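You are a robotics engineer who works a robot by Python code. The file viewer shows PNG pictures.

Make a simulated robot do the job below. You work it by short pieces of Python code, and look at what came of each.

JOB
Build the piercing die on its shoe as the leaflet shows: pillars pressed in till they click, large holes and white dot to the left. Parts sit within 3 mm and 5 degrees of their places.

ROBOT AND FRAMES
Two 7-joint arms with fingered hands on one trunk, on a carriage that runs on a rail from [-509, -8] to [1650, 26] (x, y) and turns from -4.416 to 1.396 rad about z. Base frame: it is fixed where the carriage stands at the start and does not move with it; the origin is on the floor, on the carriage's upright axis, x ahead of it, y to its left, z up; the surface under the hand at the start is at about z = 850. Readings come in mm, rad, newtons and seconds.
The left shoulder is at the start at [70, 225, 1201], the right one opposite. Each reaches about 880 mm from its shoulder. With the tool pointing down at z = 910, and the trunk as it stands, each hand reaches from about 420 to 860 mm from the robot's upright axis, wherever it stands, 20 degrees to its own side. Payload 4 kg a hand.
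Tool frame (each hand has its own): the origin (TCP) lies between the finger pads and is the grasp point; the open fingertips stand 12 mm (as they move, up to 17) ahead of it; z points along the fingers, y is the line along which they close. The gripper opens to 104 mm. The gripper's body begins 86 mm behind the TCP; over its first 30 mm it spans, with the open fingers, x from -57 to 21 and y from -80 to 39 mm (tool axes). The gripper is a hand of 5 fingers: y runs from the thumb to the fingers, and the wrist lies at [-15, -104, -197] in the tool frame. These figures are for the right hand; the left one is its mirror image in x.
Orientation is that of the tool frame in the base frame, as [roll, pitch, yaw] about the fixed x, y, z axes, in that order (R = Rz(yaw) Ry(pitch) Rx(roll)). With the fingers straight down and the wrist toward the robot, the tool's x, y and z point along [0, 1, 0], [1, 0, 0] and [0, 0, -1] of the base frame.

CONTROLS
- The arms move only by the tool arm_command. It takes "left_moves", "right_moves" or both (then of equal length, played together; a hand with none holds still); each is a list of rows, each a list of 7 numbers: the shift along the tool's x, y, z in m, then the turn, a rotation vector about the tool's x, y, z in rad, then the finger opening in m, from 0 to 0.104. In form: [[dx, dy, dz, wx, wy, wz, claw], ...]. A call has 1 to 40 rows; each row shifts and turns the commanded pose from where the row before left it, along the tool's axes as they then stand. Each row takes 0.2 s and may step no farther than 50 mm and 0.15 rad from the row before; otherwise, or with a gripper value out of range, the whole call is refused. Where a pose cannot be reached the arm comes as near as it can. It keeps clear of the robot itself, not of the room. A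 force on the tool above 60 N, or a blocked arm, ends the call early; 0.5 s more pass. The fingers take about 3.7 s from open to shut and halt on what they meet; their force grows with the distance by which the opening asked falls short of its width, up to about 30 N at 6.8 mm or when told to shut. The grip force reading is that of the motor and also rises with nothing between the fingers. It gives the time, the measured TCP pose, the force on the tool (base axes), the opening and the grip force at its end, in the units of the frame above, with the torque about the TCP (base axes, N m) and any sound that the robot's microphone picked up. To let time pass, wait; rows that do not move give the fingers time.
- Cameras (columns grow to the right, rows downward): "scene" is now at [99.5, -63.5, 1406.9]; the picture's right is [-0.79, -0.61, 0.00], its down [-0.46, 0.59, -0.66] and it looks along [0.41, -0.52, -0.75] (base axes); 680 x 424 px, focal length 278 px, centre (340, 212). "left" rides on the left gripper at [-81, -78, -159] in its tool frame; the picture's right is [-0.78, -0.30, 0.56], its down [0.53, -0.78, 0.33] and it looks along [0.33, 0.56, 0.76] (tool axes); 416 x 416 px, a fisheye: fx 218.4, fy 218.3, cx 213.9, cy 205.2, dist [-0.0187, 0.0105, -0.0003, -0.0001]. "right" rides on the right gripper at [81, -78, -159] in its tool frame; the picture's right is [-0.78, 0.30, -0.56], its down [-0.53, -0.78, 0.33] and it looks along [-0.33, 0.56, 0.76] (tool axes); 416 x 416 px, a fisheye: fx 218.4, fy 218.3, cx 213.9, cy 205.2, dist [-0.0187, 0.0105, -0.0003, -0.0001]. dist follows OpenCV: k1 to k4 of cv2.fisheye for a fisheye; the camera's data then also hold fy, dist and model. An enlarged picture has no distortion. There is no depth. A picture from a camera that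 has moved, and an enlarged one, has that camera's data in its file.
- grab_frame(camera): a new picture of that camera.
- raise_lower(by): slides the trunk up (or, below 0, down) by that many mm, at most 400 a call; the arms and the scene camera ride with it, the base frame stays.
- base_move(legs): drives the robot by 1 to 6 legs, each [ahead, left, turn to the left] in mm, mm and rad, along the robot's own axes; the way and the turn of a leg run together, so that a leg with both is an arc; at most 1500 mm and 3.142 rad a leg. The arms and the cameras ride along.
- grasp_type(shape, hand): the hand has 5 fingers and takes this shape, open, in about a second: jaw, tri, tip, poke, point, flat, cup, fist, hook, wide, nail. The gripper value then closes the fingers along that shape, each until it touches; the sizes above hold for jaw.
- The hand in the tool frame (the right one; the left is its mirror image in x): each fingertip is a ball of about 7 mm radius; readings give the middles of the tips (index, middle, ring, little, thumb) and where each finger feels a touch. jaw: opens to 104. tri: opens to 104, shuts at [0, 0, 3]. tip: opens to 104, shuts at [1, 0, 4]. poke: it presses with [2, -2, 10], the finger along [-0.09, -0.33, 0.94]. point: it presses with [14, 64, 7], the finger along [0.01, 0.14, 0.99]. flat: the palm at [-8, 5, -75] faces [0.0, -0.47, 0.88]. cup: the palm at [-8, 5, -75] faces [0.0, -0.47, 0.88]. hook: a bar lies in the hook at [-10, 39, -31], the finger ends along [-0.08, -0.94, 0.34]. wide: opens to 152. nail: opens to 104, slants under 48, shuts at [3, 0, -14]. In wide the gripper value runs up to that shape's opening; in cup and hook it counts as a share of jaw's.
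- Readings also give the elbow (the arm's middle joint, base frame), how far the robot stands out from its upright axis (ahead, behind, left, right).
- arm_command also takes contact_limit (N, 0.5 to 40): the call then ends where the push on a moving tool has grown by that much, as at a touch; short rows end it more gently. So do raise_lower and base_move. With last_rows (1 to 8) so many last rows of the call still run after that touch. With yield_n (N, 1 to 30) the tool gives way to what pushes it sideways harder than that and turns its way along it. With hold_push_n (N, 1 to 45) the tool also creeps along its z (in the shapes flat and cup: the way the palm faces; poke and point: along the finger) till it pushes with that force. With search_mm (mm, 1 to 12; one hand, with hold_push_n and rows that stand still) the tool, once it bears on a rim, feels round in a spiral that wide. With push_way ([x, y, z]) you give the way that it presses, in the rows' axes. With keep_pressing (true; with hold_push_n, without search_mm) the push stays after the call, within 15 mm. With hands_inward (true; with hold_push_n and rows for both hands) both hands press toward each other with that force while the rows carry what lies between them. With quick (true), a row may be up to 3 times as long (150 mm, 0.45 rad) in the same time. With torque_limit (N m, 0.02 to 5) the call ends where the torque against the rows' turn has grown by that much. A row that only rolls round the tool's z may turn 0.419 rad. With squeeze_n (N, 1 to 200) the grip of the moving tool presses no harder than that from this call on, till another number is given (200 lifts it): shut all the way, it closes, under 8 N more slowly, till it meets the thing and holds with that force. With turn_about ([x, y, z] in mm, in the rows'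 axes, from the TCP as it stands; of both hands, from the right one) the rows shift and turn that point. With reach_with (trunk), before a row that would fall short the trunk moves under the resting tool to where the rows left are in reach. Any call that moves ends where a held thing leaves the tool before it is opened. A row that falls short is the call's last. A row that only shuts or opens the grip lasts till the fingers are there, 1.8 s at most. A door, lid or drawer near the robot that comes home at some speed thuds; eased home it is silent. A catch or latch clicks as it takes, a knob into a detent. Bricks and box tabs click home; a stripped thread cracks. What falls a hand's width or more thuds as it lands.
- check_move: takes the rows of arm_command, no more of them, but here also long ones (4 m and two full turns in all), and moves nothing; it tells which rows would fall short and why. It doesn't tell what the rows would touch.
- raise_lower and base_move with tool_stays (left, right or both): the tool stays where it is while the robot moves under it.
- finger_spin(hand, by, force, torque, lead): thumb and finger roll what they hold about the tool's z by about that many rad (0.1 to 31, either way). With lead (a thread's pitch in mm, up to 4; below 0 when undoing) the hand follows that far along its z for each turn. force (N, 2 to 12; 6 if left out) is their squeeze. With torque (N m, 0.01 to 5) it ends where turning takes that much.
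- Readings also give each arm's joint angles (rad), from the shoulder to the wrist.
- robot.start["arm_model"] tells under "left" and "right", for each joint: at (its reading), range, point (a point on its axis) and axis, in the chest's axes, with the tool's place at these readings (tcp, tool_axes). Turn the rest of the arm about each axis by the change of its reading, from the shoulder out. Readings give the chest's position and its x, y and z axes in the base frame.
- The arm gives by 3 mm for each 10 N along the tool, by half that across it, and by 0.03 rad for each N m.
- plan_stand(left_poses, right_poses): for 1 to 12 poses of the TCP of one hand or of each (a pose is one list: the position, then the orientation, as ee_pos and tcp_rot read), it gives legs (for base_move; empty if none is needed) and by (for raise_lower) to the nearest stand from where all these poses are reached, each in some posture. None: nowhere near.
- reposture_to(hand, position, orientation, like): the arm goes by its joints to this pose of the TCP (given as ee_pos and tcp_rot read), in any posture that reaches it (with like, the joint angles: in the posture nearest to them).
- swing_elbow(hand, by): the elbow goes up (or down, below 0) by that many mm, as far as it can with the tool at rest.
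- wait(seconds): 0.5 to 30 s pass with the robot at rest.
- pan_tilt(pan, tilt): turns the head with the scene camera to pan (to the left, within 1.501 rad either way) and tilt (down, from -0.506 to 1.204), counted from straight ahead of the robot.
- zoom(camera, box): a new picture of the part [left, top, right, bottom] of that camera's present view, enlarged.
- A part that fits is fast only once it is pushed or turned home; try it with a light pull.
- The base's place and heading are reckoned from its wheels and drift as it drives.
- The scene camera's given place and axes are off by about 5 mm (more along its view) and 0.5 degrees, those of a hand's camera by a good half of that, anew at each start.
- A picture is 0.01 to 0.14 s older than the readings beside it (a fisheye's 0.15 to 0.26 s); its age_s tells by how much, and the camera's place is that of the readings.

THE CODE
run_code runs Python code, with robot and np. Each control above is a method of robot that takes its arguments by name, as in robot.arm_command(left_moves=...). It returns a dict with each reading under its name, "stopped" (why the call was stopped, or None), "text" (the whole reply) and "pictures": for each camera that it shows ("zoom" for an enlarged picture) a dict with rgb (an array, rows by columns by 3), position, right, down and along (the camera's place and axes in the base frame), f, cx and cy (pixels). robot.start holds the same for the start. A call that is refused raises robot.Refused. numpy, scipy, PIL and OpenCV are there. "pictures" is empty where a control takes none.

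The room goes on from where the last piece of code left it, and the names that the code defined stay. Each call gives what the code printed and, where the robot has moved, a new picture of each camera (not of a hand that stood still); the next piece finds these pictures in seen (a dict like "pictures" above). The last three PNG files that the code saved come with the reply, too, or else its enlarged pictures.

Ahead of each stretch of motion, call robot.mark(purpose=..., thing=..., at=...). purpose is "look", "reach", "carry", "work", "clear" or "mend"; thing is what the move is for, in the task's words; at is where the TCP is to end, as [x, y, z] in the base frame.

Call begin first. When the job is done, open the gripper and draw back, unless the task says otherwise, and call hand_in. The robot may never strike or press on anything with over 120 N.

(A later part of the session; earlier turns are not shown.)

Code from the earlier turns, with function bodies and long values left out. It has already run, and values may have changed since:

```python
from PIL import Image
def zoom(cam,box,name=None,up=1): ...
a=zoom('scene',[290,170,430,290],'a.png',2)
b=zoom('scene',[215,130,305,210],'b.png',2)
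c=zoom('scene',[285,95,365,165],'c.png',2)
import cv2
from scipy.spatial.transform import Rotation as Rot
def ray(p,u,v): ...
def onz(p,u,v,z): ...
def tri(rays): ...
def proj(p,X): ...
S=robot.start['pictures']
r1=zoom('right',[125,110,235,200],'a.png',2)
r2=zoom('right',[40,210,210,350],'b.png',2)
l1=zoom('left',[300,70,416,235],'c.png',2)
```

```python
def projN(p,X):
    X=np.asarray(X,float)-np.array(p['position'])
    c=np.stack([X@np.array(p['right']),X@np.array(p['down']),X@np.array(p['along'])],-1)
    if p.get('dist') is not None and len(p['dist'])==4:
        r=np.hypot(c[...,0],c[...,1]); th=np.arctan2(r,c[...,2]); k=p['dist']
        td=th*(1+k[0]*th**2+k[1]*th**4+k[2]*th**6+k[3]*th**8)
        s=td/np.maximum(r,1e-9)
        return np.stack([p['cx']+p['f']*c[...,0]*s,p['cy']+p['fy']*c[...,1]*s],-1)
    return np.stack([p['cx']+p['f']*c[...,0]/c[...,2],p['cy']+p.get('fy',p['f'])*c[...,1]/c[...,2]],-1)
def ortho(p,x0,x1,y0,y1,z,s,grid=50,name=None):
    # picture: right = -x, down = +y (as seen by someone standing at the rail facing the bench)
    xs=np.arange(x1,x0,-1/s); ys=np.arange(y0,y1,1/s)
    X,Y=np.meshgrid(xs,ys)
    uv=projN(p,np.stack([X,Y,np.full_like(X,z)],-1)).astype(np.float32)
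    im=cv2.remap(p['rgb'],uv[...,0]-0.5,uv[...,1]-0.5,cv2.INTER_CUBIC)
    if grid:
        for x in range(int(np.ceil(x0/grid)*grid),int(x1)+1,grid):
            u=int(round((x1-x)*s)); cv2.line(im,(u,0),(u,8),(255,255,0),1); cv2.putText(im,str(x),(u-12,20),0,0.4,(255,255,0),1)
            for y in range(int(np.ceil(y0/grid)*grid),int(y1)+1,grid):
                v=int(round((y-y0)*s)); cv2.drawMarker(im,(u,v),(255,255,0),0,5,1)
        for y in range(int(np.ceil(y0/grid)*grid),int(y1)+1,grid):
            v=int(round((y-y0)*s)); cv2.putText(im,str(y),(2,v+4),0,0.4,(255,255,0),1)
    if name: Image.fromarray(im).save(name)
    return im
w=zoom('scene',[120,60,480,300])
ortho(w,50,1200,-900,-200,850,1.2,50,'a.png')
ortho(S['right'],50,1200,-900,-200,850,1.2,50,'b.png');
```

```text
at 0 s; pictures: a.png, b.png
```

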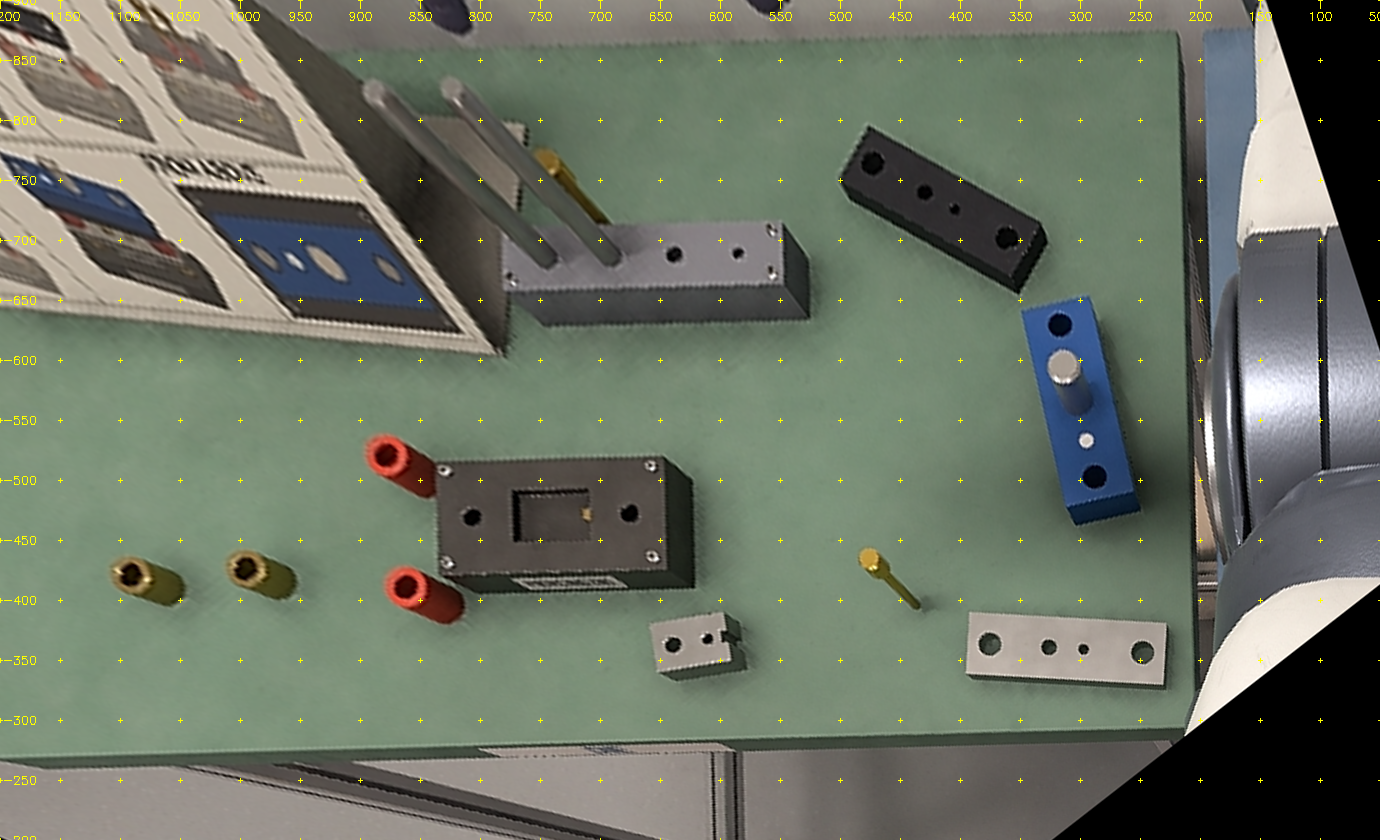

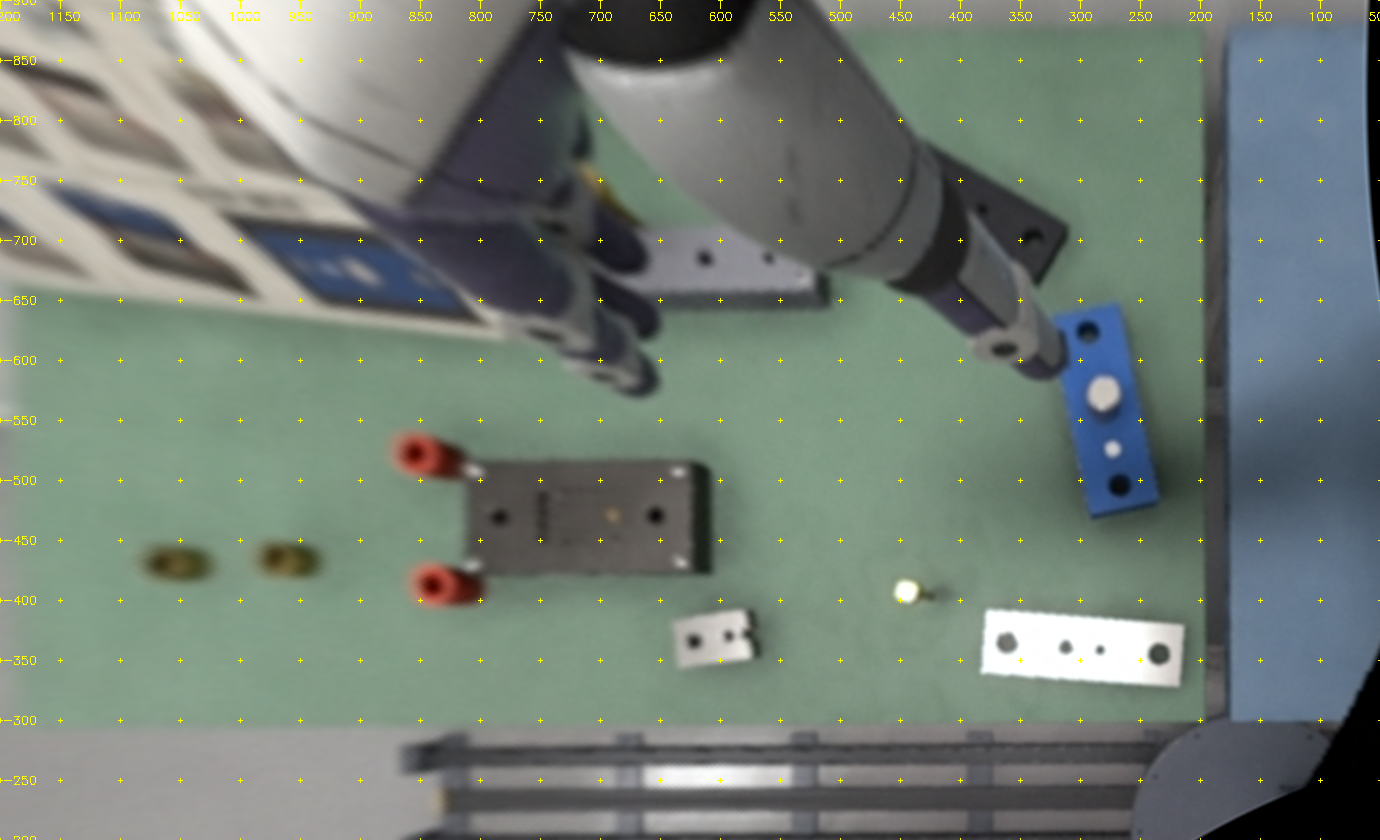

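```python
import time, pickle
def zoomat(cam,X,mag=6,ref=None):
    """enlarged picture centred on the 3D point X"""
    p=ref if ref is not None else robot.grab_frame(camera=cam)['pictures'][cam]
    u,v=projN(p,np.array(X,float))
    H,W=p['rgb'].shape[:2]
    w,h=W/mag,H/mag
    u=min(max(u,w/2),W-w/2); v=min(max(v,h/2),H-h/2)
    q=robot.zoom(camera=cam,box=[float(u-w/2),float(v-h/2),float(u+w/2),float(v+h/2)])['pictures']['zoom']
    q['cam']=cam
    return q
t=time.time()
rough={'shoe':(710,-450,875),'die':(610,-355,860),'pill':(680,-655,930),'rack':(600,-655,880),'brass':(1010,-412,860),'red':(840,-445,865),'strip':(310,-358,855),'black':(410,-718,860),'p_small':(437,-398,880),'blue':(297,-550,875),'leaf':(830,-680,1100)}
V0={k:zoomat('scene',X,5,S['scene']) for k,X in rough.items()}
print(time.time()-t)
V0r={k:zoomat('right',np.array(X)+[-15,-8,0],5,S['right']) for k,X in rough.items()}
V0l={k:zoomat('left',np.array(rough[k])+[-8,-4,0],5,S['left']) for k in ('shoe','die','brass','red')}
print(time.time()-t, V0['shoe']['f'],V0r['shoe']['f'],V0l['shoe']['f'])
r=robot.plan_stand(right_poses=[[700,-455,900,np.pi,0,0],[400,-725,870,np.pi,0,-0.5],[280,-550,870,np.pi,0,1.76],[600,-360,870,np.pi,0,0]],left_poses=[[1040,-420,870,np.pi,0,-0.5],[640,-455,1000,np.pi,0,-0.8]])
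print(r)
```

```text
5.398461580276489
13.7834792137146 1392.1 995.1 456.1
{'stopped': None, 'text': 'legs: [[530.7, 8.3, 0.0], [0.0, 0.0, -1.047]]\nby: -200.0', 'legs': [[530.7, 8.3, 0.0], [0.0, 0.0, -1.047]], 'by': -200.0, 'pictures': {}}
at 0 s; pictures: scene, 039_zoom.png, 040_zoom.png, 041_zoom.png
```

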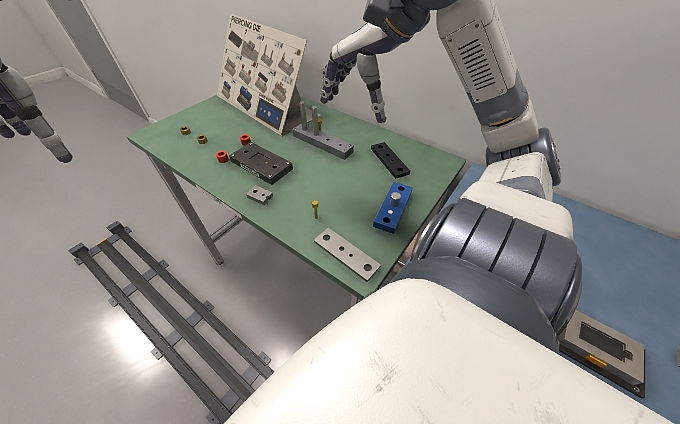

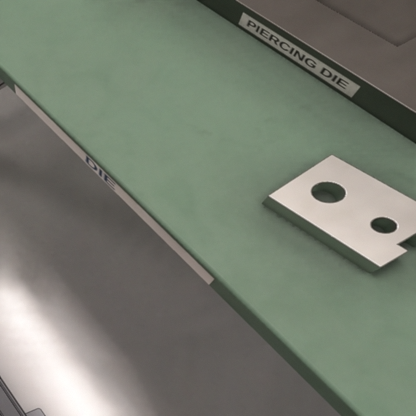

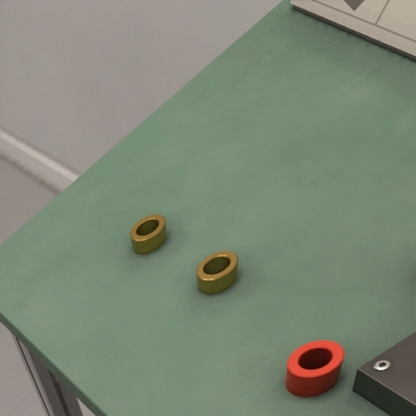

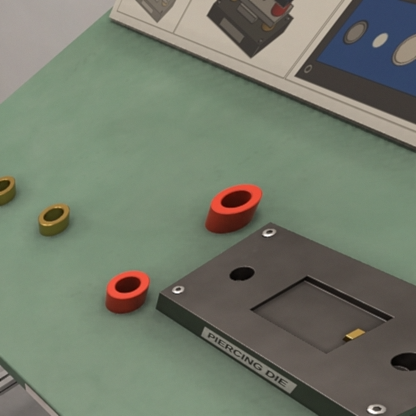

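```python
pz=dict(S['scene']); pz.update(f=874.5,cx=583.4,cy=650.1)
BL=onz(pz,198,287,850);BR=onz(pz,399,411,850); e=(BL-BR)/np.linalg.norm(BL-BR)
for uv,B in (((477,110),BR),((240,26),BL)):
    o,d=ray(pz,*uv); t=((B-o)@e)/(d@e); print(B.round(0),(o+t*d).round(0))
from scipy.optimize import least_squares
AM=robot.start['arm_model']
def fk(hand,q):
    m=AM[hand]; R=np.eye(3); t=np.zeros(3); pts=[]
    for i in range(7):
        a=np.array(m['axis'][i]); a=a/np.linalg.norm(a); p=np.array(m['point'][i])
        pts.append(R@p+t)
        Ri=Rot.from_rotvec(a*(q[i]-m['at'][i])).as_matrix()
        t=R@(p-Ri@p)+t; R=R@Ri
    return R@np.array(m['tcp'])+t, R@np.array(m['tool_axes']).T, np.array(pts)
def Rdown(az):
    """tool pointing down with tool y along azimuth az (deg) in the base frame"""
    a=np.radians(az); y=np.array([np.cos(a),np.sin(a),0]); z=np.array([0,0,-1.]); return np.stack([np.cross(y,z),y,z],1)
def ik(hand,P,R,chest,head,q0):
    Rc=Rot.from_euler('z',head).as_matrix(); Pc=Rc.T@(np.array(P)-chest); Rt=Rc.T@R
    rg=np.array(AM[hand]['range']); mid=rg.mean(1); hw=(rg[:,1]-rg[:,0])/2
    def f(q):
        p,Rr,_=fk(hand,q)
        return np.r_[(p-Pc),300*Rot.from_matrix(Rr@Rt.T).as_rotvec(),0.3*(q-q0),1.0*((q-mid)/hw)**5]
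    s=least_squares(f,np.clip(q0,rg[:,0]+1e-3,rg[:,1]-1e-3),bounds=(rg[:,0],rg[:,1]))
    p,Rr,pts=fk(hand,s.x)
    return s.x,np.linalg.norm(s.fun[:6]),(Rc@pts.T).T+chest,np.min(np.minimum(s.x-rg[:,0],rg[:,1]-s.x))
def simpath(hand,wps,chest,head,q0,verbose=True):
    Rc=Rot.from_euler('z',head).as_matrix()
    p,R,_=fk(hand,q0); p=Rc@p+chest; R=Rc@R; q=np.array(q0)
    for name,P,az in wps:
        Rt=Rdown(az) if np.isscalar(az) else az; P=np.array(P,float); rv=Rot.from_matrix(Rt@R.T).as_rotvec()
        n=int(max(np.linalg.norm(P-p)/80,np.linalg.norm(rv)/0.4))+1; mm=9;em=0
        for s in np.arange(1,n+1)/n:
            q,err,pts,marg=ik(hand,p+(P-p)*s,Rot.from_rotvec(rv*s).as_matrix()@R,chest,head,q); mm=min(mm,marg); em=max(em,err)
        if verbose: print(f'{name:10s} err {em:5.1f} margin {mm:.2f} q',q.round(2),'elbow',pts[3].round(0))
        p,R=P,Rt
    return q
wr=[('die',(600,-362,865),-97),('shoe',(700,-455,885),-90),('pil',(640,-655,950),-60),('shoeR',(640,-455,960),-60),('pil',(690,-655,950),-60),('shoeL',(760,-455,960),-60),('strip',(300,-360,865),-87),('shoe',(700,-455,990),-90),('black',(400,-725,865),-60),('shoe',(700,-455,990),-90),('pL',(670,-705,915),-40),('shoe',(710,-455,1000),-40),('pS',(428,-400,915),-40),('blue',(282,-550,870),11),('shoe',(700,-455,1000),-90)]
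wl=[('b1',(1040,-420,870),-110),('sh',(760,-455,990),-110),('b2',(950,-420,870),-110),('sh',(640,-455,990),-110),('red',(815,-405,875),-110),('red',(830,-510,875),-110)]
for X,H,Z in ((600,-1.555,1200),(560,-1.3,1200)):
    print(X,H,Z)
    simpath('right',wr,np.array([X,X*0.0157,Z]),H,AM['right']['at'])
    simpath('left',wl,np.array([X,X*0.0157,Z]),H,AM['left']['at'])
```

```text
[ 782. -605.  850.] [ 768. -754. 1116.]
[1205. -644.  850.] [1191. -797. 1116.]
600 -1.555 1200
die        err 124.1 margin 0.00 q [-1.15  2.57  0.82  2.47  0.76 -1.1   2.24] elbow [ 208. -340. 1307.]
shoe       err 177.9 margin 0.00 q [-1.15  2.57  0.95  2.26  0.86 -0.91  1.96] elbow [ 209. -340. 1309.]
pil        err 149.6 margin 0.00 q [-1.15  2.57  0.94  1.79  1.21 -0.49  1.  ] elbow [ 209. -340. 1309.]
shoeR      err 100.5 margin 0.00 q [-1.15  2.57  1.03  2.21  0.94 -0.79  1.44] elbow [ 210. -340. 1310.]
pil        err 165.9 margin 0.00 q [-1.15  2.57  0.98  1.83  1.16 -0.49  1.07] elbow [ 209. -340. 1310.]
shoeL      err 166.6 margin 0.00 q [-1.15  2.57  1.1   2.21  0.96 -0.71  1.46] elbow [ 210. -340. 1312.]
strip      err 112.0 margin 0.00 q [-0.72  1.88 -0.04  2.47  0.2  -0.83  1.72] elbow [  53. -152. 1264.]
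shoe       err 141.6 margin 0.00 q [-1.15  2.57  1.2   2.24  1.07 -1.08  1.83] elbow [ 211. -339. 1313.]
black      err 104.9 margin 0.00 q [-1.15  2.57  0.51  1.46  2.14 -0.16 -0.02] elbow [ 203. -339. 1302.]
shoe       err 141.6 margin 0.00 q [-1.15  2.57  1.2   2.24  1.07 -1.08  1.83] elbow [ 211. -339. 1313.]
pL         err 187.2 margin 0.00 q [-1.15  2.57  0.88  1.71  1.61 -0.27  0.33] elbow [ 208. -340. 1308.]
shoe       err 153.9 margin 0.00 q [-1.15  2.57  1.15  2.15  1.19 -0.62  0.97] elbow [ 211. -340. 1313.]
pS         err  43.1 margin 0.00 q [-0.88  2.25  0.38  2.34  0.7  -0.32  1.04] elbow [ 119. -249. 1326.]
blue       err  15.6 margin 0.00 q [-1.15  2.57  0.17  1.28  0.17  1.02  0.88] elbow [ 198. -337. 1299.]
shoe       err 139.2 margin 0.00 q [-1.15  2.57  1.22  2.24  1.09 -1.1   1.81] elbow [ 211. -339. 1314.]
b1         err   0.0 margin 0.33 q [ 1.04  1.65 -1.5   1.96  1.44 -0.49 -0.03] elbow [1166.  -47. 1204.]
sh         err   0.0 margin 0.20 q [ 1.32  1.01 -1.34  2.3   0.97 -1.28  0.96] elbow [1107. -245. 1156.]
b2         err   0.0 margin 0.20 q [ 0.96  1.54 -1.41  2.16  0.97 -0.61  0.51] elbow [1166.  -79. 1185.]
sh         err   0.0 margin 0.18 q [ 1.51  0.61 -1.55  2.2   0.91 -1.38  1.28] elbow [1010. -343. 1183.]
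red        err   0.0 margin 0.15 q [ 1.07  1.24 -1.52  2.36  0.6  -0.98  1.01] elbow [1143. -166. 1138.]
red        err   0.0 margin 0.32 q [ 1.09  1.08 -1.4   2.02  0.84 -0.92  0.74] elbow [1120. -210. 1121.]
560 -1.3 1200
die        err 102.9 margin 0.00 q [-1.15  2.57  0.79  2.48  0.84 -1.23  2.44] elbow [ 268. -429. 1306.]
shoe       err 134.3 margin 0.00 q [-1.15  2.57  0.91  2.23  0.92 -1.05  2.11] elbow [ 269. -428. 1308.]
pil        err  94.2 margin 0.00 q [-1.15  2.57  0.86  1.7   1.2  -0.59  1.15] elbow [ 269. -428. 1307.]
shoeR      err  28.4 margin 0.00 q [-1.15  2.57  0.99  2.24  0.91 -1.    1.67] elbow [ 270. -428. 1310.]
pil        err  86.2 margin 0.00 q [-1.15  2.57  0.9   1.73  1.17 -0.6   1.2 ] elbow [ 269. -428. 1308.]
shoeL      err 115.8 margin 0.00 q [-1.15  2.57  1.07  2.17  0.97 -0.86  1.61] elbow [ 271. -428. 1311.]
strip      err  68.1 margin 0.00 q [-0.8   0.61  0.49  2.51  0.53 -1.2   0.47] elbow [119.   5. 996.]
shoe       err  46.3 margin 0.00 q [ 0.43 -0.4  -0.56  1.98 -0.65 -2.01  0.47] elbow [ 538. -220.  927.]
black      err   0.0 margin 0.03 q [ 0.8   0.81 -0.71  1.34  1.   -1.03  0.03] elbow [ 183. -361. 1040.]
shoe       err   0.0 margin 0.48 q [ 1.85  0.22 -1.88  1.97  1.15 -1.53  2.07] elbow [ 396. -446. 1288.]
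pL         err   0.0 margin 0.63 q [ 1.34  0.42 -1.42  1.12  1.29 -0.89  0.12] elbow [ 329. -451. 1130.]
shoe       err   0.0 margin 0.48 q [ 1.47  0.5  -1.47  2.03  0.99 -1.28  0.99] elbow [ 305. -454. 1172.]
pS         err   0.0 margin 0.00 q [ 1.07  1.53 -1.47  2.51  0.88 -0.79  0.59] elbow [  44. -240. 1185.]
blue       err   0.0 margin 0.30 q [ 0.89  1.3  -1.11  1.47  2.08 -1.26 -1.53] elbow [  75. -291. 1139.]
shoe       err   0.0 margin 0.26 q [ 1.86  0.22 -1.86  1.97  1.16 -1.54  2.05] elbow [ 393. -446. 1291.]
b1         err   0.0 margin 0.49 q [ 1.1   1.26 -1.39  1.72  1.53 -0.69 -0.23] elbow [1131.  -20. 1148.]
sh         err   0.0 margin 0.42 q [ 1.34  0.75 -1.35  2.1   1.03 -1.22  0.74] elbow [1074. -186. 1145.]
b2         err   0.0 margin 0.42 q [ 1.04  1.19 -1.35  1.93  1.18 -0.75  0.18] elbow [1126.  -39. 1131.]
sh         err   0.0 margin 0.38 q [ 1.45  0.42 -1.49  2.04  0.94 -1.31  1.05] elbow [ 996. -271. 1163.]
red        err   0.0 margin 0.34 q [ 1.11  0.98 -1.48  2.16  0.79 -0.95  0.72] elbow [1106. -105. 1111.]
red        err   0.0 margin 0.53 q [ 1.14  0.78 -1.38  1.78  0.97 -0.92  0.46] elbow [1075. -164. 1096.]
at 0 s; pictures: none, as the robot has not moved
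```

```python
qn=np.array([0.8,0.6,-0.9,1.8,0.8,-1.1,0.4])
def wristd(hand,P,az,X,H,Z):
    R=Rdown(az); w=np.array(P)+R@np.array([-15 if hand=='right' else 15,-104,-197])
    sh=np.array([X,X*.0157,Z])+Rot.from_euler('z',H).apply([70,-225 if hand=='right' else 225,0])
    return np.linalg.norm(w-sh)
print([w[0] for w in wr],[w[0] for w in wl])
for X,H,Z in ((530,-1.05,1200),(530,-1.05,1280),(560,-1.3,1280),(600,-1.3,1280),(600,-1.15,1280),(640,-1.3,1250),(640,-1.555,1280),(500,-1.3,1280)):
    print(X,H,Z,[int(wristd('right',P,az,X,H,Z)) for n,P,az in wr],[int(wristd('left',P,az,X,H,Z)) for n,P,az in wl])
X,H,Z=560,-1.3,1280
for hand,W in (('right',wr),('left',wl)):
    for n,P,az in W:
        q,e,pts,m=ik(hand,P,Rdown(az),np.array([X,X*.0157,Z]),H,qn); print(hand,n,round(e,1),round(m,2),q.round(2),pts[3].round(0))
```

```text
['die', 'shoe', 'pil', 'shoeR', 'pil', 'shoeL', 'strip', 'shoe', 'black', 'shoe', 'pL', 'shoe', 'pS', 'blue', 'shoe'] ['b1', 'sh', 'b2', 'sh', 'red', 'red']
530 -1.05 1200 [282, 384, 459, 295, 484, 388, 189, 366, 498, 366, 536, 344, 202, 478, 366] [525, 425, 474, 427, 407, 508]
530 -1.05 1280 [328, 416, 475, 317, 499, 405, 253, 378, 526, 378, 555, 353, 248, 506, 375] [551, 434, 502, 437, 438, 533]
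560 -1.3 1280 [349, 444, 518, 353, 540, 436, 270, 408, 567, 408, 598, 390, 282, 542, 406] [489, 375, 441, 390, 382, 475]
600 -1.3 1280 [324, 416, 503, 331, 523, 407, 285, 378, 571, 378, 585, 365, 288, 557, 375] [467, 377, 425, 403, 378, 470]
600 -1.15 1280 [300, 386, 471, 298, 489, 374, 283, 345, 548, 345, 553, 331, 273, 543, 342] [493, 411, 453, 435, 408, 502]
640 -1.3 1250 [281, 376, 484, 302, 501, 371, 284, 342, 567, 342, 566, 338, 285, 564, 341] [434, 376, 397, 414, 362, 456]
640 -1.555 1280 [343, 440, 549, 368, 565, 433, 321, 404, 623, 404, 631, 402, 336, 609, 402] [410, 324, 369, 365, 329, 416]
500 -1.3 1280 [392, 489, 545, 391, 571, 483, 258, 457, 567, 457, 621, 432, 283, 524, 455] [527, 381, 471, 377, 397, 488]
right die 0.0 0.36 [-0.17  0.01 -0.7   2.15 -0.66 -1.64  0.89] [361. -77. 942.]
right shoe 0.0 0.29 [ 0.36  0.02 -0.86  1.79 -0.3  -1.72  1.05] [ 406. -244.  966.]
right pil 0.0 0.82 [ 0.94  0.44 -0.99  1.46  0.63 -1.19  0.58] [ 305. -404. 1103.]
right shoeR 0.0 0.37 [ 0.9   0.58 -1.26  2.14  0.46 -1.5   1.12] [ 260. -390. 1101.]
right pil 0.0 0.72 [ 0.99  0.32 -1.03  1.35  0.59 -1.19  0.61] [ 350. -412. 1107.]
right shoeL 0.0 0.49 [ 1.03  0.24 -1.37  1.82  0.47 -1.51  1.2 ] [ 380. -414. 1112.]
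right strip 0.0 0.09 [ 0.28  1.59 -1.38  2.42 -0.2  -0.98  1.88] [  36. -217. 1267.]
right shoe 0.0 0.36 [ 1.5   0.25 -1.79  1.93  0.84 -1.65  2.02] [ 390. -457. 1253.]
right black 0.0 1.17 [ 0.75  0.76 -0.81  1.2   1.02 -0.83 -0.02] [ 194. -357. 1103.]
right shoe 0.0 0.36 [ 1.5   0.25 -1.79  1.93  0.84 -1.65  2.02] [ 390. -457. 1253.]
right pL 0.0 0.69 [ 1.01  0.29 -0.96  1.01  0.95 -0.96 -0.08] [ 360. -416. 1114.]
right shoe 0.0 0.51 [ 1.01  0.45 -1.22  2.    0.68 -1.38  0.79] [ 310. -415. 1119.]
right pS 0.0 0.13 [ 0.42  1.4  -1.06  2.38  0.6  -0.71  0.64] [  52. -245. 1217.]
right blue 0.0 0.63 [ 0.41  1.06 -0.52  1.34  1.78 -1.38 -1.57] [ 104. -279. 1125.]
right shoe 0.0 0.36 [ 1.54  0.24 -1.8   1.94  0.87 -1.64  2.02] [ 391. -458. 1265.]
left b1 0.0 0.92 [ 0.48  1.06 -0.74  1.6   1.33 -0.78 -0.36] [1101.  -13. 1130.]
left sh 0.0 0.46 [ 0.89  0.67 -1.07  2.06  0.78 -1.28  0.57] [1046. -158. 1113.]
left b2 0.0 0.71 [ 0.55  1.03 -0.92  1.8   1.04 -0.77  0.03] [1098.  -28. 1127.]
left sh 0.0 0.51 [ 1.    0.38 -1.27  2.    0.63 -1.4   0.83] [ 974. -234. 1111.]
left red 0.0 0.48 [ 0.53  0.83 -0.99  2.03  0.62 -1.    0.44] [1062.  -59. 1077.]
left red 0.0 0.85 [ 0.72  0.64 -1.    1.66  0.78 -0.97  0.23] [1030. -134. 1074.]
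at 0 s; pictures: none, as the robot has not moved
```

```python
ST=dict(robot.start)
def upd(r):
    for k,v in r.items():
        if k!='pictures': ST[k]=v
    return r
robot.mark(purpose='reach',thing='die block',at=[600,-362,865])
r=upd(robot.raise_lower(by=80)); print(r['stopped'])
r=upd(robot.base_move(legs=[[560,8.8,0],[0,0,-1.3]])); print(r['stopped'])
r=upd(robot.pan_tilt(pan=-0.12,tilt=0.98)); print(r['text'])
```

```text
None
None
time_s: 9.7
left_ee_pos: [666.3, -603.8, 1259.0]
left_tcp_rot: [-3.141, -0.001, 0.29]
left_ft_force: [0.7, 0.3, -0.3]
left_wrist_torque: [0.02, -0.01, 0.02]
left_grip_width: 103.5
left_gripper_force: 0.1
left_shape: jaw
left_fingertips: [[-7.1, 59.3, 2.5], [10.5, 58.9, 3.8], [28.4, 59.8, -0.5], [43.5, 57.0, -18.8], [0.2, -59.7, 1.2]]
left_joint angles: [1.524, -0.098, -0.897, 1.257, 0.632, -1.881, 0.941]
left_elbow: [852.7, -333.5, 1274.9]
right_ee_pos: [241.4, -462.8, 1236.1]
right_tcp_rot: [3.142, 0.001, 0.29]
right_ft_force: [-0.6, 0.1, -0.5]
right_wrist_torque: [-0.02, -0.01, -0.02]
right_grip_width: 103.8
right_gripper_force: 0.0
right_shape: jaw
right_fingertips: [[6.5, 57.5, 3.1], [-10.7, 58.9, 3.9], [-27.9, 59.5, 0.0], [-42.8, 56.9, -19.5], [0.2, -58.9, 1.5]]
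right_joint angles: [-0.065, 1.237, 0.932, 2.189, 1.473, -1.871, 0.358]
right_elbow: [60.0, -221.3, 1181.2]
trunk travel left (down, up): [-774.0, 166.0]
robot x, y, heading: [569.3, 4.9, -1.278]
stands out: [691.0, 472.0, 1288.0, 1283.0]
chest position: [567.5, 9.7, 1278.4]
chest axes: [[0.2856, -0.9584, 0.0], [0.9584, 0.2856, 0.0], [0.0, 0.0, 1.0]]
head pan, tilt: [-0.12, 0.979]
at 10 s; pictures: scene, right, left
```

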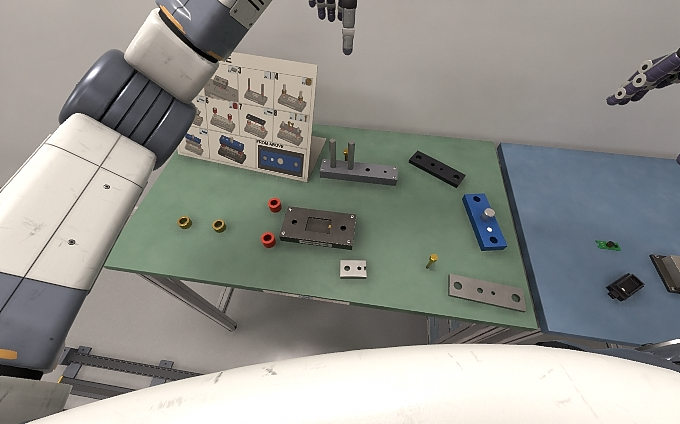

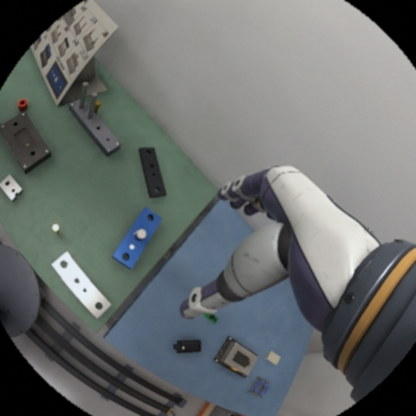

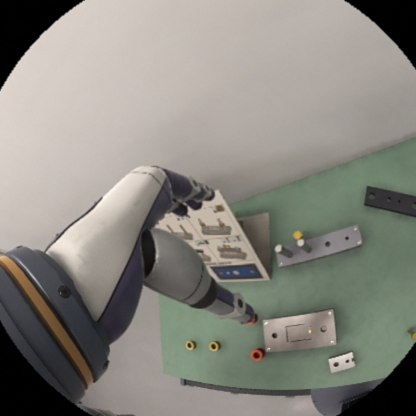

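```python
S1={k:robot.grab_frame(camera=k)['pictures'][k] for k in ('scene','left','right')}
ST1=dict(ST)
rough={'shoe':(700,-455,875),'die':(602,-360,860),'pill':(672,-665,930),'rack':(590,-660,880),'brass':(995,-420,860),'red':(825,-455,865),'strip':(300,-360,855),'black':(400,-722,860),'p_small':(428,-400,880),'blue':(285,-552,875)}
V1={k:zoomat('scene',X,6,S1['scene']) for k,X in rough.items()}
V1r={k:zoomat('right',X,5,S1['right']) for k,X in rough.items() if k!='brass'}
V1l={k:zoomat('left',X,5,S1['left']) for k,X in rough.items() if k not in ('strip','blue','p_small')}
def sheet(ps,name,cols=2,up=1):
    ims=[p['rgb'] if isinstance(p,dict) else p for p in ps]
    h=max(i.shape[0] for i in ims);w=max(i.shape[1] for i in ims); rows=(len(ims)+cols-1)//cols
    out=np.zeros((rows*h,cols*w,3),np.uint8)
    for i,im in enumerate(ims): out[i//cols*h:i//cols*h+im.shape[0],i%cols*w:i%cols*w+im.shape[1]]=im
    if up!=1: out=cv2.resize(out,None,fx=up,fy=up,interpolation=cv2.INTER_CUBIC)
    Image.fromarray(out).save(name)
sheet([V1[k] for k in ('shoe','die','pill','brass','red','p_small')],'a.png')
sheet([V1[k] for k in ('strip','black','blue','rack')],'b.png')
sheet([V1l[k] for k in ('shoe','die','pill','brass','red','black')]+[V1r[k] for k in ('shoe','pill','blue')],'c.png',3)
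```

```text
at 10 s; pictures: a.png, b.png, c.png
```

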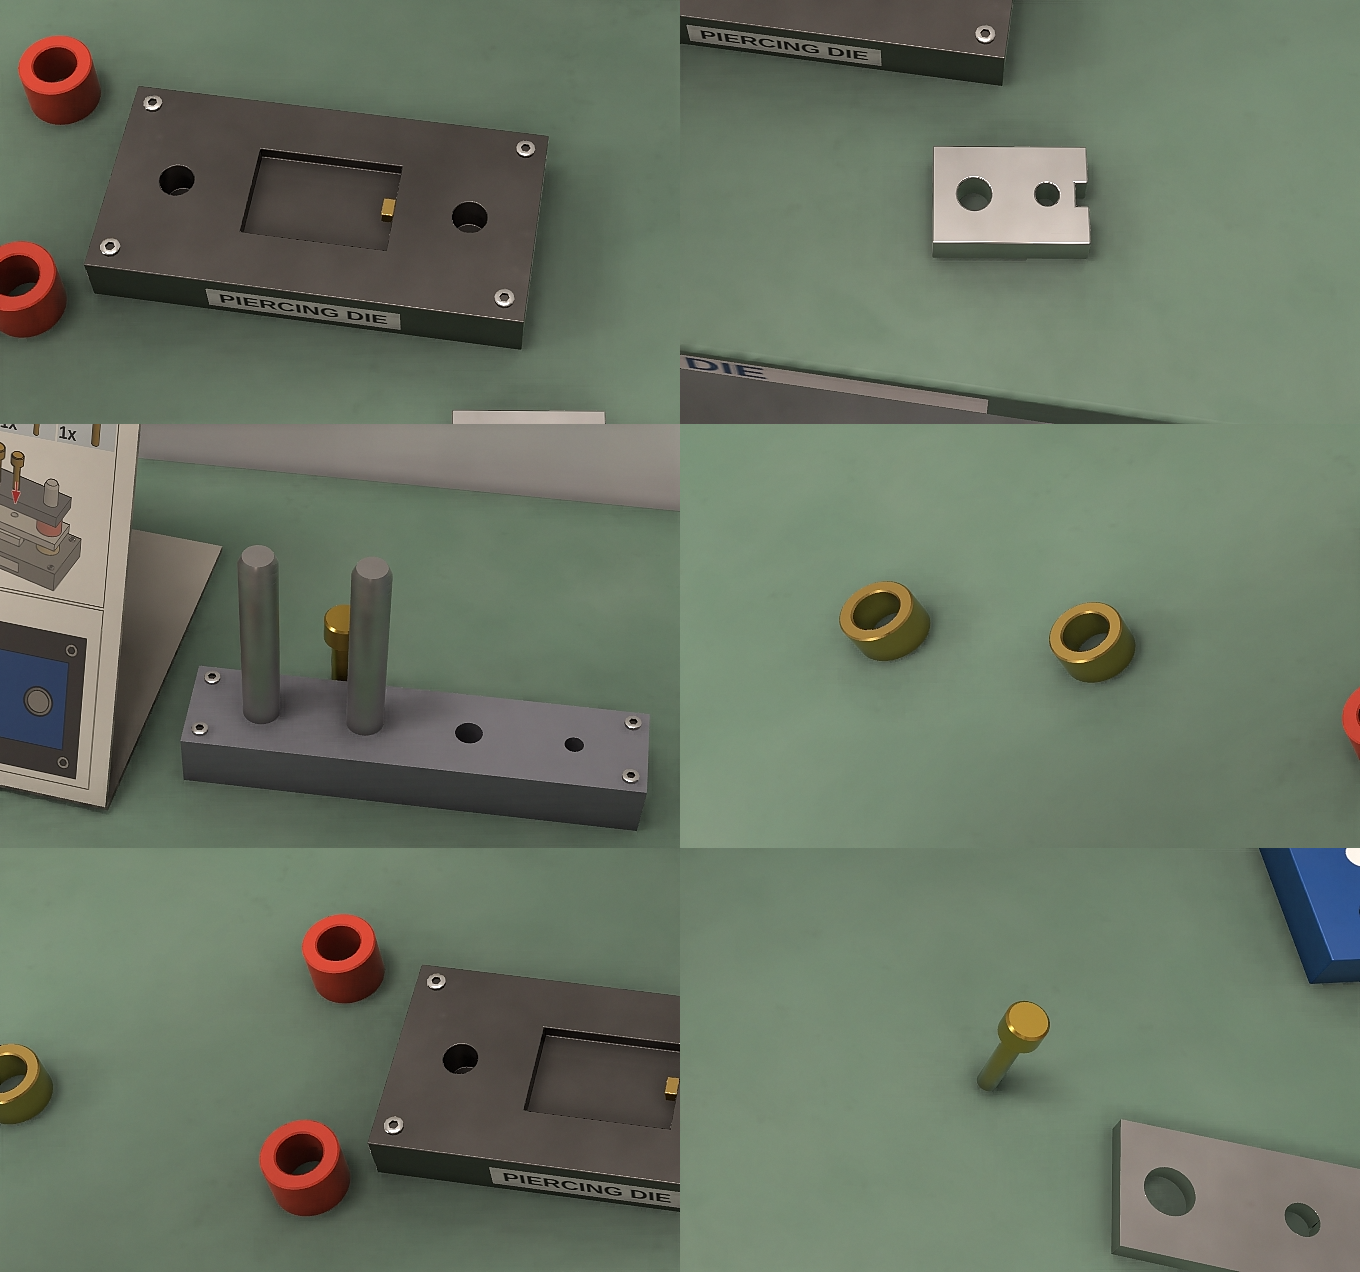

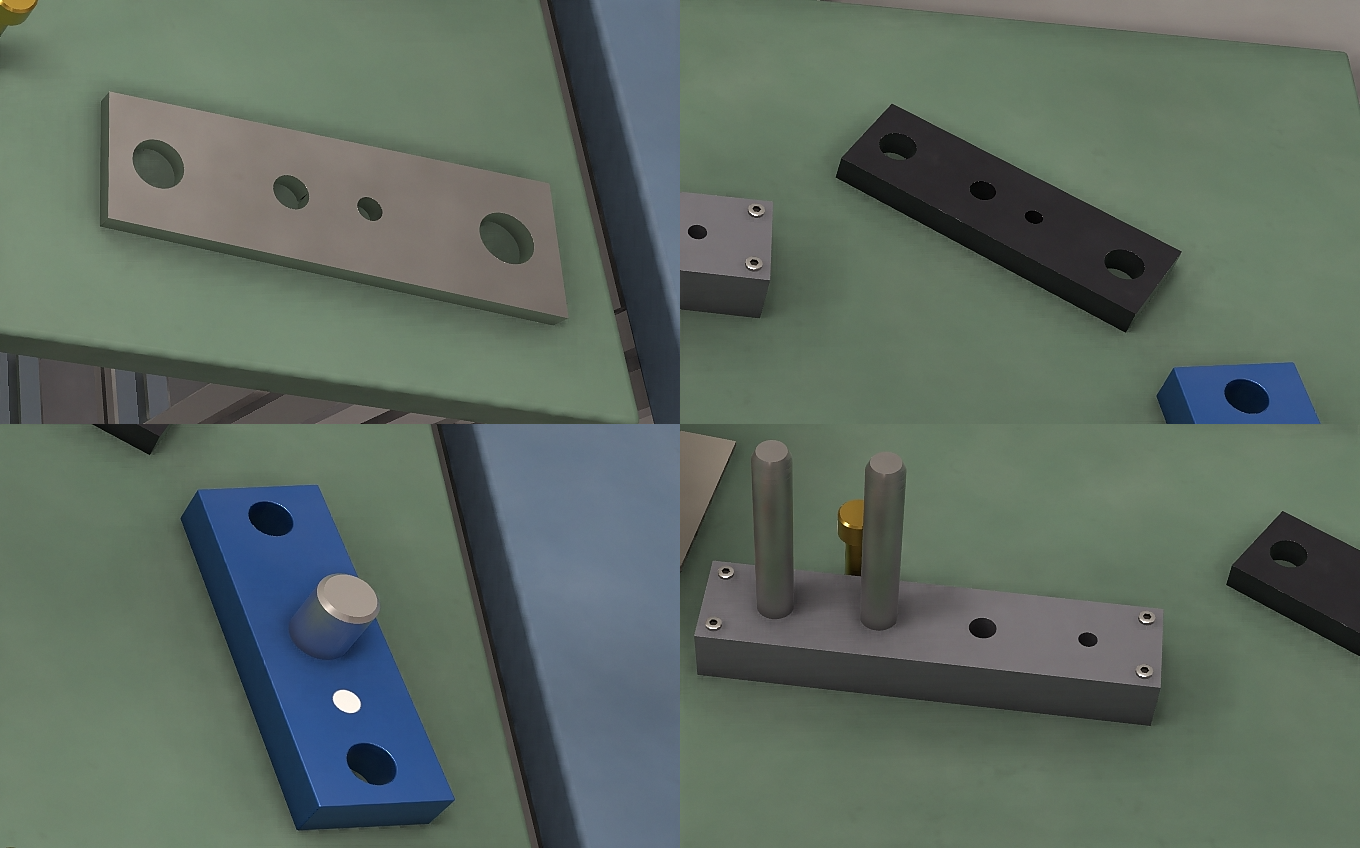

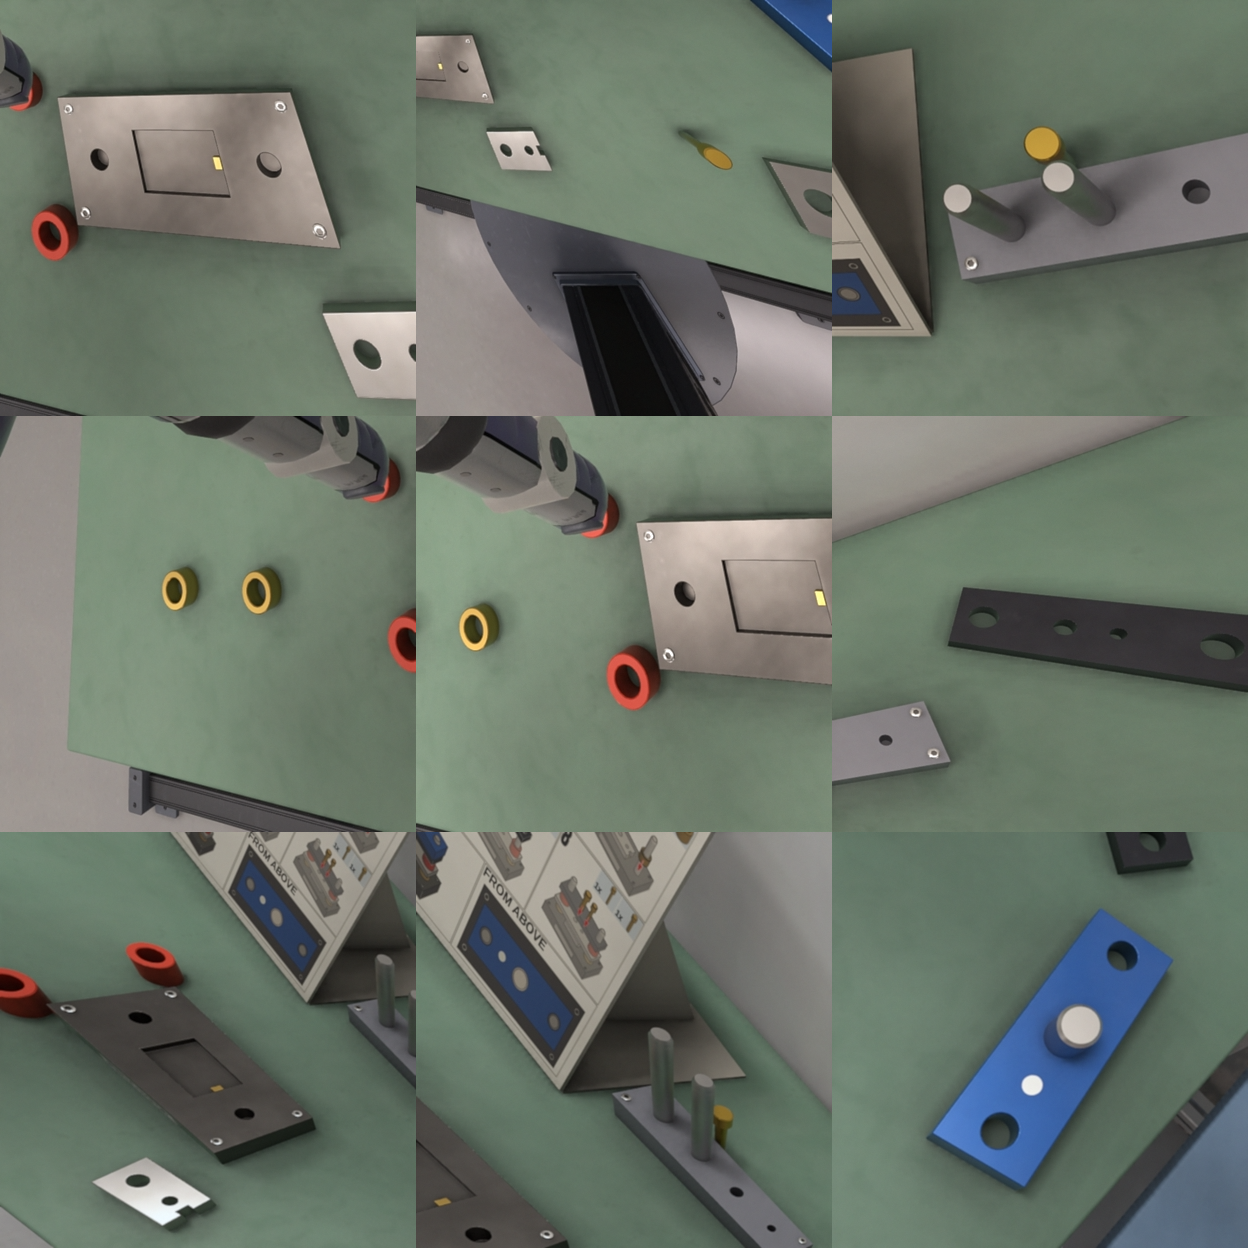

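```python
def tcpR(st,hand): return np.array(st[hand+'_ee_pos'],float),Rot.from_euler('xyz',st[hand+'_tcp_rot']).as_matrix()
for st,SS in ((robot.start,S),(ST1,S1)):
    for h in ('left','right'):
        P_,R_=tcpR(st,h); print(h,(R_.T@(SS[h]['position']-P_)).round(2),(R_.T@SS[h]['along']).round(4),(R_.T@SS[h]['right']).round(4))
PAR={};PRI={};STN={};PTS=[];EDG={}
def setp(n,v,s=None):
    PAR[n]=float(v)
    if s is not None: PRI[n]=(float(v),s)
AX=['rx','ry','rz','tx','ty','tz']
for cam,sr,stt in (('scene',9,6),('left',6,3.5),('right',6,3.5)):
    for i,k in enumerate(AX): setp(f'm_{cam}_{k}',0,sr if i<3 else stt)
setp('b0x',0,8);setp('b0y',0,8);setp('b0a',0,20)
def nomR(p):
    R=np.stack([p['right'],p['down'],p['along']],1); U,_,Vt=np.linalg.svd(R); return U@Vt
def station(sid,cam,p,base0=False,st=None):
    if sid not in STN:
        STN[sid]=dict(cam=cam,pos=np.array(p['position'],float),R=nomR(p),base0=base0,pics=[],st=st)
        for k in AX: setp(f'{sid}_{k}',PAR[f'm_{cam}_{k}'])
    return STN[sid]
def spose(sid,P=None):
    P=P or PAR; s=STN[sid]; d=np.array([P[f'{sid}_{k}'] for k in AX])
    return s['pos']+s['R']@d[3:], s['R']@Rot.from_rotvec(d[:3]/1000).as_matrix()
def cal(p,P=None):
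    pos,R=spose(p['sid'],P); q=dict(p); q.update(position=pos,right=R[:,0],down=R[:,1],along=R[:,2]); return q
def addpic(sid,cam,p,base0=False,st=None):
    station(sid,cam,p,base0,st)['pics'].append(p); p['sid']=sid; return p
class Rec(dict):
    def __init__(s,d): s.d=d; s.used=set()
    def __getitem__(s,k): s.used.add(k); return s.d[k]
    def __bool__(s): return True
def stprior(sid):
    def f(P):
        s=STN[sid]; pos,R=spose(sid,P); m=np.array([P[f"m_{s['cam']}_{k}"] for k in AX])
        p0=s['pos']+s['R']@m[3:]; R0=s['R']@Rot.from_rotvec(m[:3]/1000).as_matrix()
        if s['base0']:
            B=Rot.from_euler('z',P['b0a']/1000).as_matrix(); p0=B@p0+[P['b0x'],P['b0y'],0]; R0=B@R0
        return np.r_[(pos-p0)/0.6,Rot.from_matrix(R@R0.T).as_rotvec()*1000/1.5]
    return f
def solve(blocks,free=None,iters=6,huber=2.0,verbose=False):
    deps=[]
    for f,rob in blocks:
        r=Rec(PAR); f(r); deps.append([k for k in r.used if free is None or free(k)])
    names=sorted(set(k for d in deps for k in d)); ix={k:i for i,k in enumerate(names)}; n=len(names)
    for it in range(iters):
        Hh=np.eye(n)*1e-6; g=np.zeros(n); cost=0
        for (f,rob),d in zip(blocks,deps):
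            if not d: continue
            r=f(PAR); J=np.zeros((len(r),len(d)))
            for j,k in enumerate(d):
                v=PAR[k]; PAR[k]=v+1e-3; J[:,j]=(f(PAR)-r)/1e-3; PAR[k]=v
            w=np.ones(len(r)) if not rob else rob/(1+(r/huber)**2)
            I=[ix[k] for k in d]; Hh[np.ix_(I,I)]+=J.T@(J*w[:,None]); g[I]+=J.T@(w*r); cost+=(w*r*r).sum()
        for k in names:
            if k in PRI: m,s=PRI[k]; Hh[ix[k],ix[k]]+=1/s**2; g[ix[k]]+=(PAR[k]-m)/s**2
        dx=-np.linalg.solve(Hh,g)
        for k in names: PAR[k]+=dx[ix[k]]
        if verbose: print(it,round(cost,1),np.abs(dx).max().round(3))
        if np.abs(dx).max()<0.003: break
    C=np.linalg.inv(Hh)
    return {k:np.sqrt(C[i,i]) for k,i in ix.items()}
for k,p in V0.items(): addpic('s0','scene',p,True)
for k,p in V0r.items(): addpic('r0','right',p,True)
for k,p in V0l.items(): addpic('l0','left',p,True)
for k,p in V1.items(): addpic('s1','scene',p)
for k,p in V1r.items(): addpic('r1','right',p)
for k,p in V1l.items(): addpic('l1','left',p)
for p in (a,b,c): p['sid']='s0'
r1['sid']=r2['sid']='r0'
def pts(p,sc=1,**kw):
    for n,uv in kw.items(): PTS.append((p,n,np.array(uv,float)/sc))
pts(V1['shoe'],BL=(138,86),BR=(548,136),FR=(524,321),FL=(85,264),FRb=(521,348),hL=(177,180),hR=(469.5,216.5))
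pts(V1['die'],dB=(294,193),dS=(367,194)); pts(V1['pill'],pL=(258,131),pR=(372,143.5),rB=(469,309),rS=(574,320.5))
pts(V1['brass'],b1=(196.5,186),b2=(405.5,207.5)); pts(V1['red'],red2=(339,95),red1=(299,305)); pts(V1['p_small'],puS=(348,172))
pts(V1['strip'],sL=(158.5,163.5),sR=(506.5,238)); pts(V1['black'],kL=(218,146),kR=(444.5,264)); pts(V1['blue'],uR=(271,94.5),uL=(371.5,340),dot=(346.5,277),shk=(350,172))
pts(V1l['shoe'],BL=(58,97),BR=(291,92),FR=(339,247),FL=(78,224),hL=(99.5,159.5),hR=(269,164.5),dB=(367.5,354),red1=(51,236))
pts(V1l['pill'],pL=(125,198),pR=(226,177),puL=(210.5,143),rB=(364,191.5)); pts(V1l['brass'],b1=(175.5,174),b2=(256,177)); pts(V1l['black'],kL=(151.5,201),kR=(389,231),rS=(53.5,324))
pts(V1r['shoe'],FL=(48,171),BL=(176,156),BR=(312,285),FR=(217,319),hL=(140,185.5),hR=(244,281.5),dB=(138,349),dS=(170,369),red2=(151,124))
pts(V1r['pill'],pL=(244,200),pR=(286,247),puL=(306,280),rB=(320.5,360),rS=(355.5,396)); pts(V1r['blue'],uR=(290,123),uL=(168,298),dot=(200,253),shk=(247,194))
pts(r1,2,FL=(556,297),BL=(714,421),BR=(584,717),FR=(391,583),FRb=(365,612),hL=(616,400),hR=(515,601),dB=(255,498),dS=(229,557),b1=(724,39),b2=(679,133),red1=(558,249),red2=(746,378))
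pts(r2,2,sL=(465,202),sR=(292,417),puS=(595,125),uL=(577,438),uR=(764,457),dot=(626,443))
pts(a,2,sL=(443,477),sR=(735,689),puS=(363,230),uL=(868,353),uR=(971,130),dot=(895,296),shk=(935,178))
pts(b,2,FL=(352,272),BL=(588,125),BR=(1021,349),FR=(790,518),FRb=(807,585),hL=(535,229),hR=(835,390),dB=(629,650),dS=(715,687),red1=(270,253),red2=(518,73),b2=(58,77))
pts(c,2,pL=(404,88),pR=(551,146),rB=(717,539),rS=(867,605),puL=(617,300))
pts(V0l['red'],FL=(158,293),BL=(272,223),hL=(242,274),red1=(127,284),red2=(238,198)); pts(V0l['brass'],b1=(149,228),b2=(217,266)); pts(V0l['die'],dB=(328,192),dS=(384,225))
PN=sorted(set(n for _,n,_ in PTS))
for n in PN:
    X,_=tri([ray(p,*uv) for p,m,uv in PTS if m==n])
    for k,v in zip('xyz',X): setp(f'pt_{n}_{k}',v)
def pt(n,P=None): P=P or PAR; return np.array([P[f'pt_{n}_{k}'] for k in 'xyz'])
def ptblock(p,n,uv): return (lambda P:(projN(cal(p,P),pt(n,P))-uv)/0.8,1)
blocks=[ptblock(*o) for o in PTS]+[(stprior(s),0) for s in STN]
sd=solve(blocks,huber=100,iters=4); sd=solve(blocks,verbose=True)
for n in PN: print(n,pt(n).round(1),round(sd[f'pt_{n}_x'],1),round(sd[f'pt_{n}_z'],1))
for cam in ('scene','left','right'): print(cam,[round(PAR[f'm_{cam}_{k}'],1) for k in AX],[round(sd[f'm_{cam}_{k}'],1) for k in AX])
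print([round(PAR[k],1) for k in ('b0x','b0y','b0a')])
for s in STN: print(s,stprior(s)(PAR).round(1))
print([(p['sid'],n,(projN(cal(p),pt(n))-uv).round(1)) for p,n,uv in PTS if np.linalg.norm(projN(cal(p),pt(n))-uv)>1.3])
```

```text
left [ -80.6   -78.19 -160.46] [0.3324 0.5563 0.7615] [-0.7773 -0.2958  0.5552]
right [  81.29  -77.5  -159.45] [-0.3342  0.5543  0.7624] [-0.7768  0.2961 -0.5559]
left [ -81.53  -77.8  -160.54] [0.3326 0.5554 0.7622] [-0.7774 -0.2961  0.5549]
right [  80.58  -77.93 -160.65] [-0.3324  0.5562  0.7617] [-0.7761  0.2977 -0.5559]
0 59.3 0.52
1 56.2 0.091
2 55.4 0.043
3 55.0 0.02
4 54.9 0.009
5 54.8 0.004
BL [ 785.6 -502.6  879.6] 2.6 3.8
BR [ 606.9 -504.6  879.9] 2.1 3.7
FL [ 784.7 -413.7  878.8] 2.5 3.7
FR [ 606.1 -416.3  879.5] 1.9 3.7
FRb [ 605.9 -416.2  855.6] 1.9 3.8
b1 [1038.6 -421.5  871.2] 3.7 4.0
b2 [ 947.1 -425.   872.1] 3.2 3.9
dB [ 609.8 -361.2  871. ] 1.9 3.7
dS [ 582.2 -365.4  870.9] 1.8 3.7
dot [ 275.7 -514.7  878.4] 2.3 3.8
hL [ 757.4 -458.1  879.9] 2.4 3.7
hR [ 634.1 -459.9  880.2] 2.0 3.7
kL [ 447.3 -746.6  870.6] 2.6 4.1
kR [ 340.9 -684.6  870.9] 2.5 4.0
pL [ 693.7 -658.2  979.3] 2.5 3.4
pR [ 644.1 -658.6  979.2] 2.4 3.3
puL [ 658.4 -694.4  915. ] 2.6 3.7
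puS [ 424.1 -399.2  913.4] 1.8 3.5
rB [ 593.9 -659.4  883.7] 2.4 3.8
rS [ 544.2 -660.   883.7] 2.3 3.7
red1 [ 810.4 -404.3  879.4] 2.5 3.7
red2 [ 824.4 -508.1  879.6] 2.8 3.8
sL [ 359.7 -361.6  865.6] 1.9 3.8
sR [ 236.5 -353.3  865.7] 2.3 3.9
shk [ 283.  -546.   908.2] 2.3 3.7
uL [ 269.7 -486.4  877.8] 2.3 3.8
uR [ 295.9 -606.4  878.8] 2.4 3.9
scene [np.float64(2.9), np.float64(13.1), np.float64(7.3), np.float64(3.0), np.float64(2.7), np.float64(2.2)] [np.float64(2.8), np.float64(2.8), np.float64(2.9), np.float64(1.7), np.float64(2.6), np.float64(2.3)]
left [np.float64(4.6), np.float64(-4.1), np.float64(0.5), np.float64(-1.7), np.float64(-0.5), np.float64(2.9)] [np.float64(2.5), np.float64(3.2), np.float64(2.8), np.float64(2.3), np.float64(2.4), np.float64(2.3)]
right [np.float64(4.6), np.float64(-2.8), np.float64(-1.7), np.float64(0.2), np.float64(-0.2), np.float64(-2.2)] [np.float64(3.1), np.float64(2.2), np.float64(2.9), np.float64(2.1), np.float64(2.1), np.float64(2.3)]
[np.float64(0.4), np.float64(0.2), np.float64(2.3)]
s0 [ 0.1 -0.1  0.1 -0.1  0.1 -0.4]
r0 [-0.1 -0.   0.4 -0.  -0.3 -0.1]
l0 [ 0.   0.1 -0.2  0.4  0.   0.5]
s1 [-0.1  0.1 -0.1  0.  -0.1  0.1]
r1 [ 0.1 -0.  -0.3  0.3 -0.1  0.3]
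l1 [ 0.  -0.1  0.2 -0.3  0.2 -0.5]
[('r1', 'FL', array([-0.3,  1.9])), ('r1', 'FR', array([-2.6,  1.5])), ('s0', 'puL', array([-2.6,  0.1])), ('l0', 'FL', array([ 2. , -0.5])), ('l0', 'red2', array([-1.1,  1.2]))]
at 10 s; pictures: none, as the robot has not moved
```

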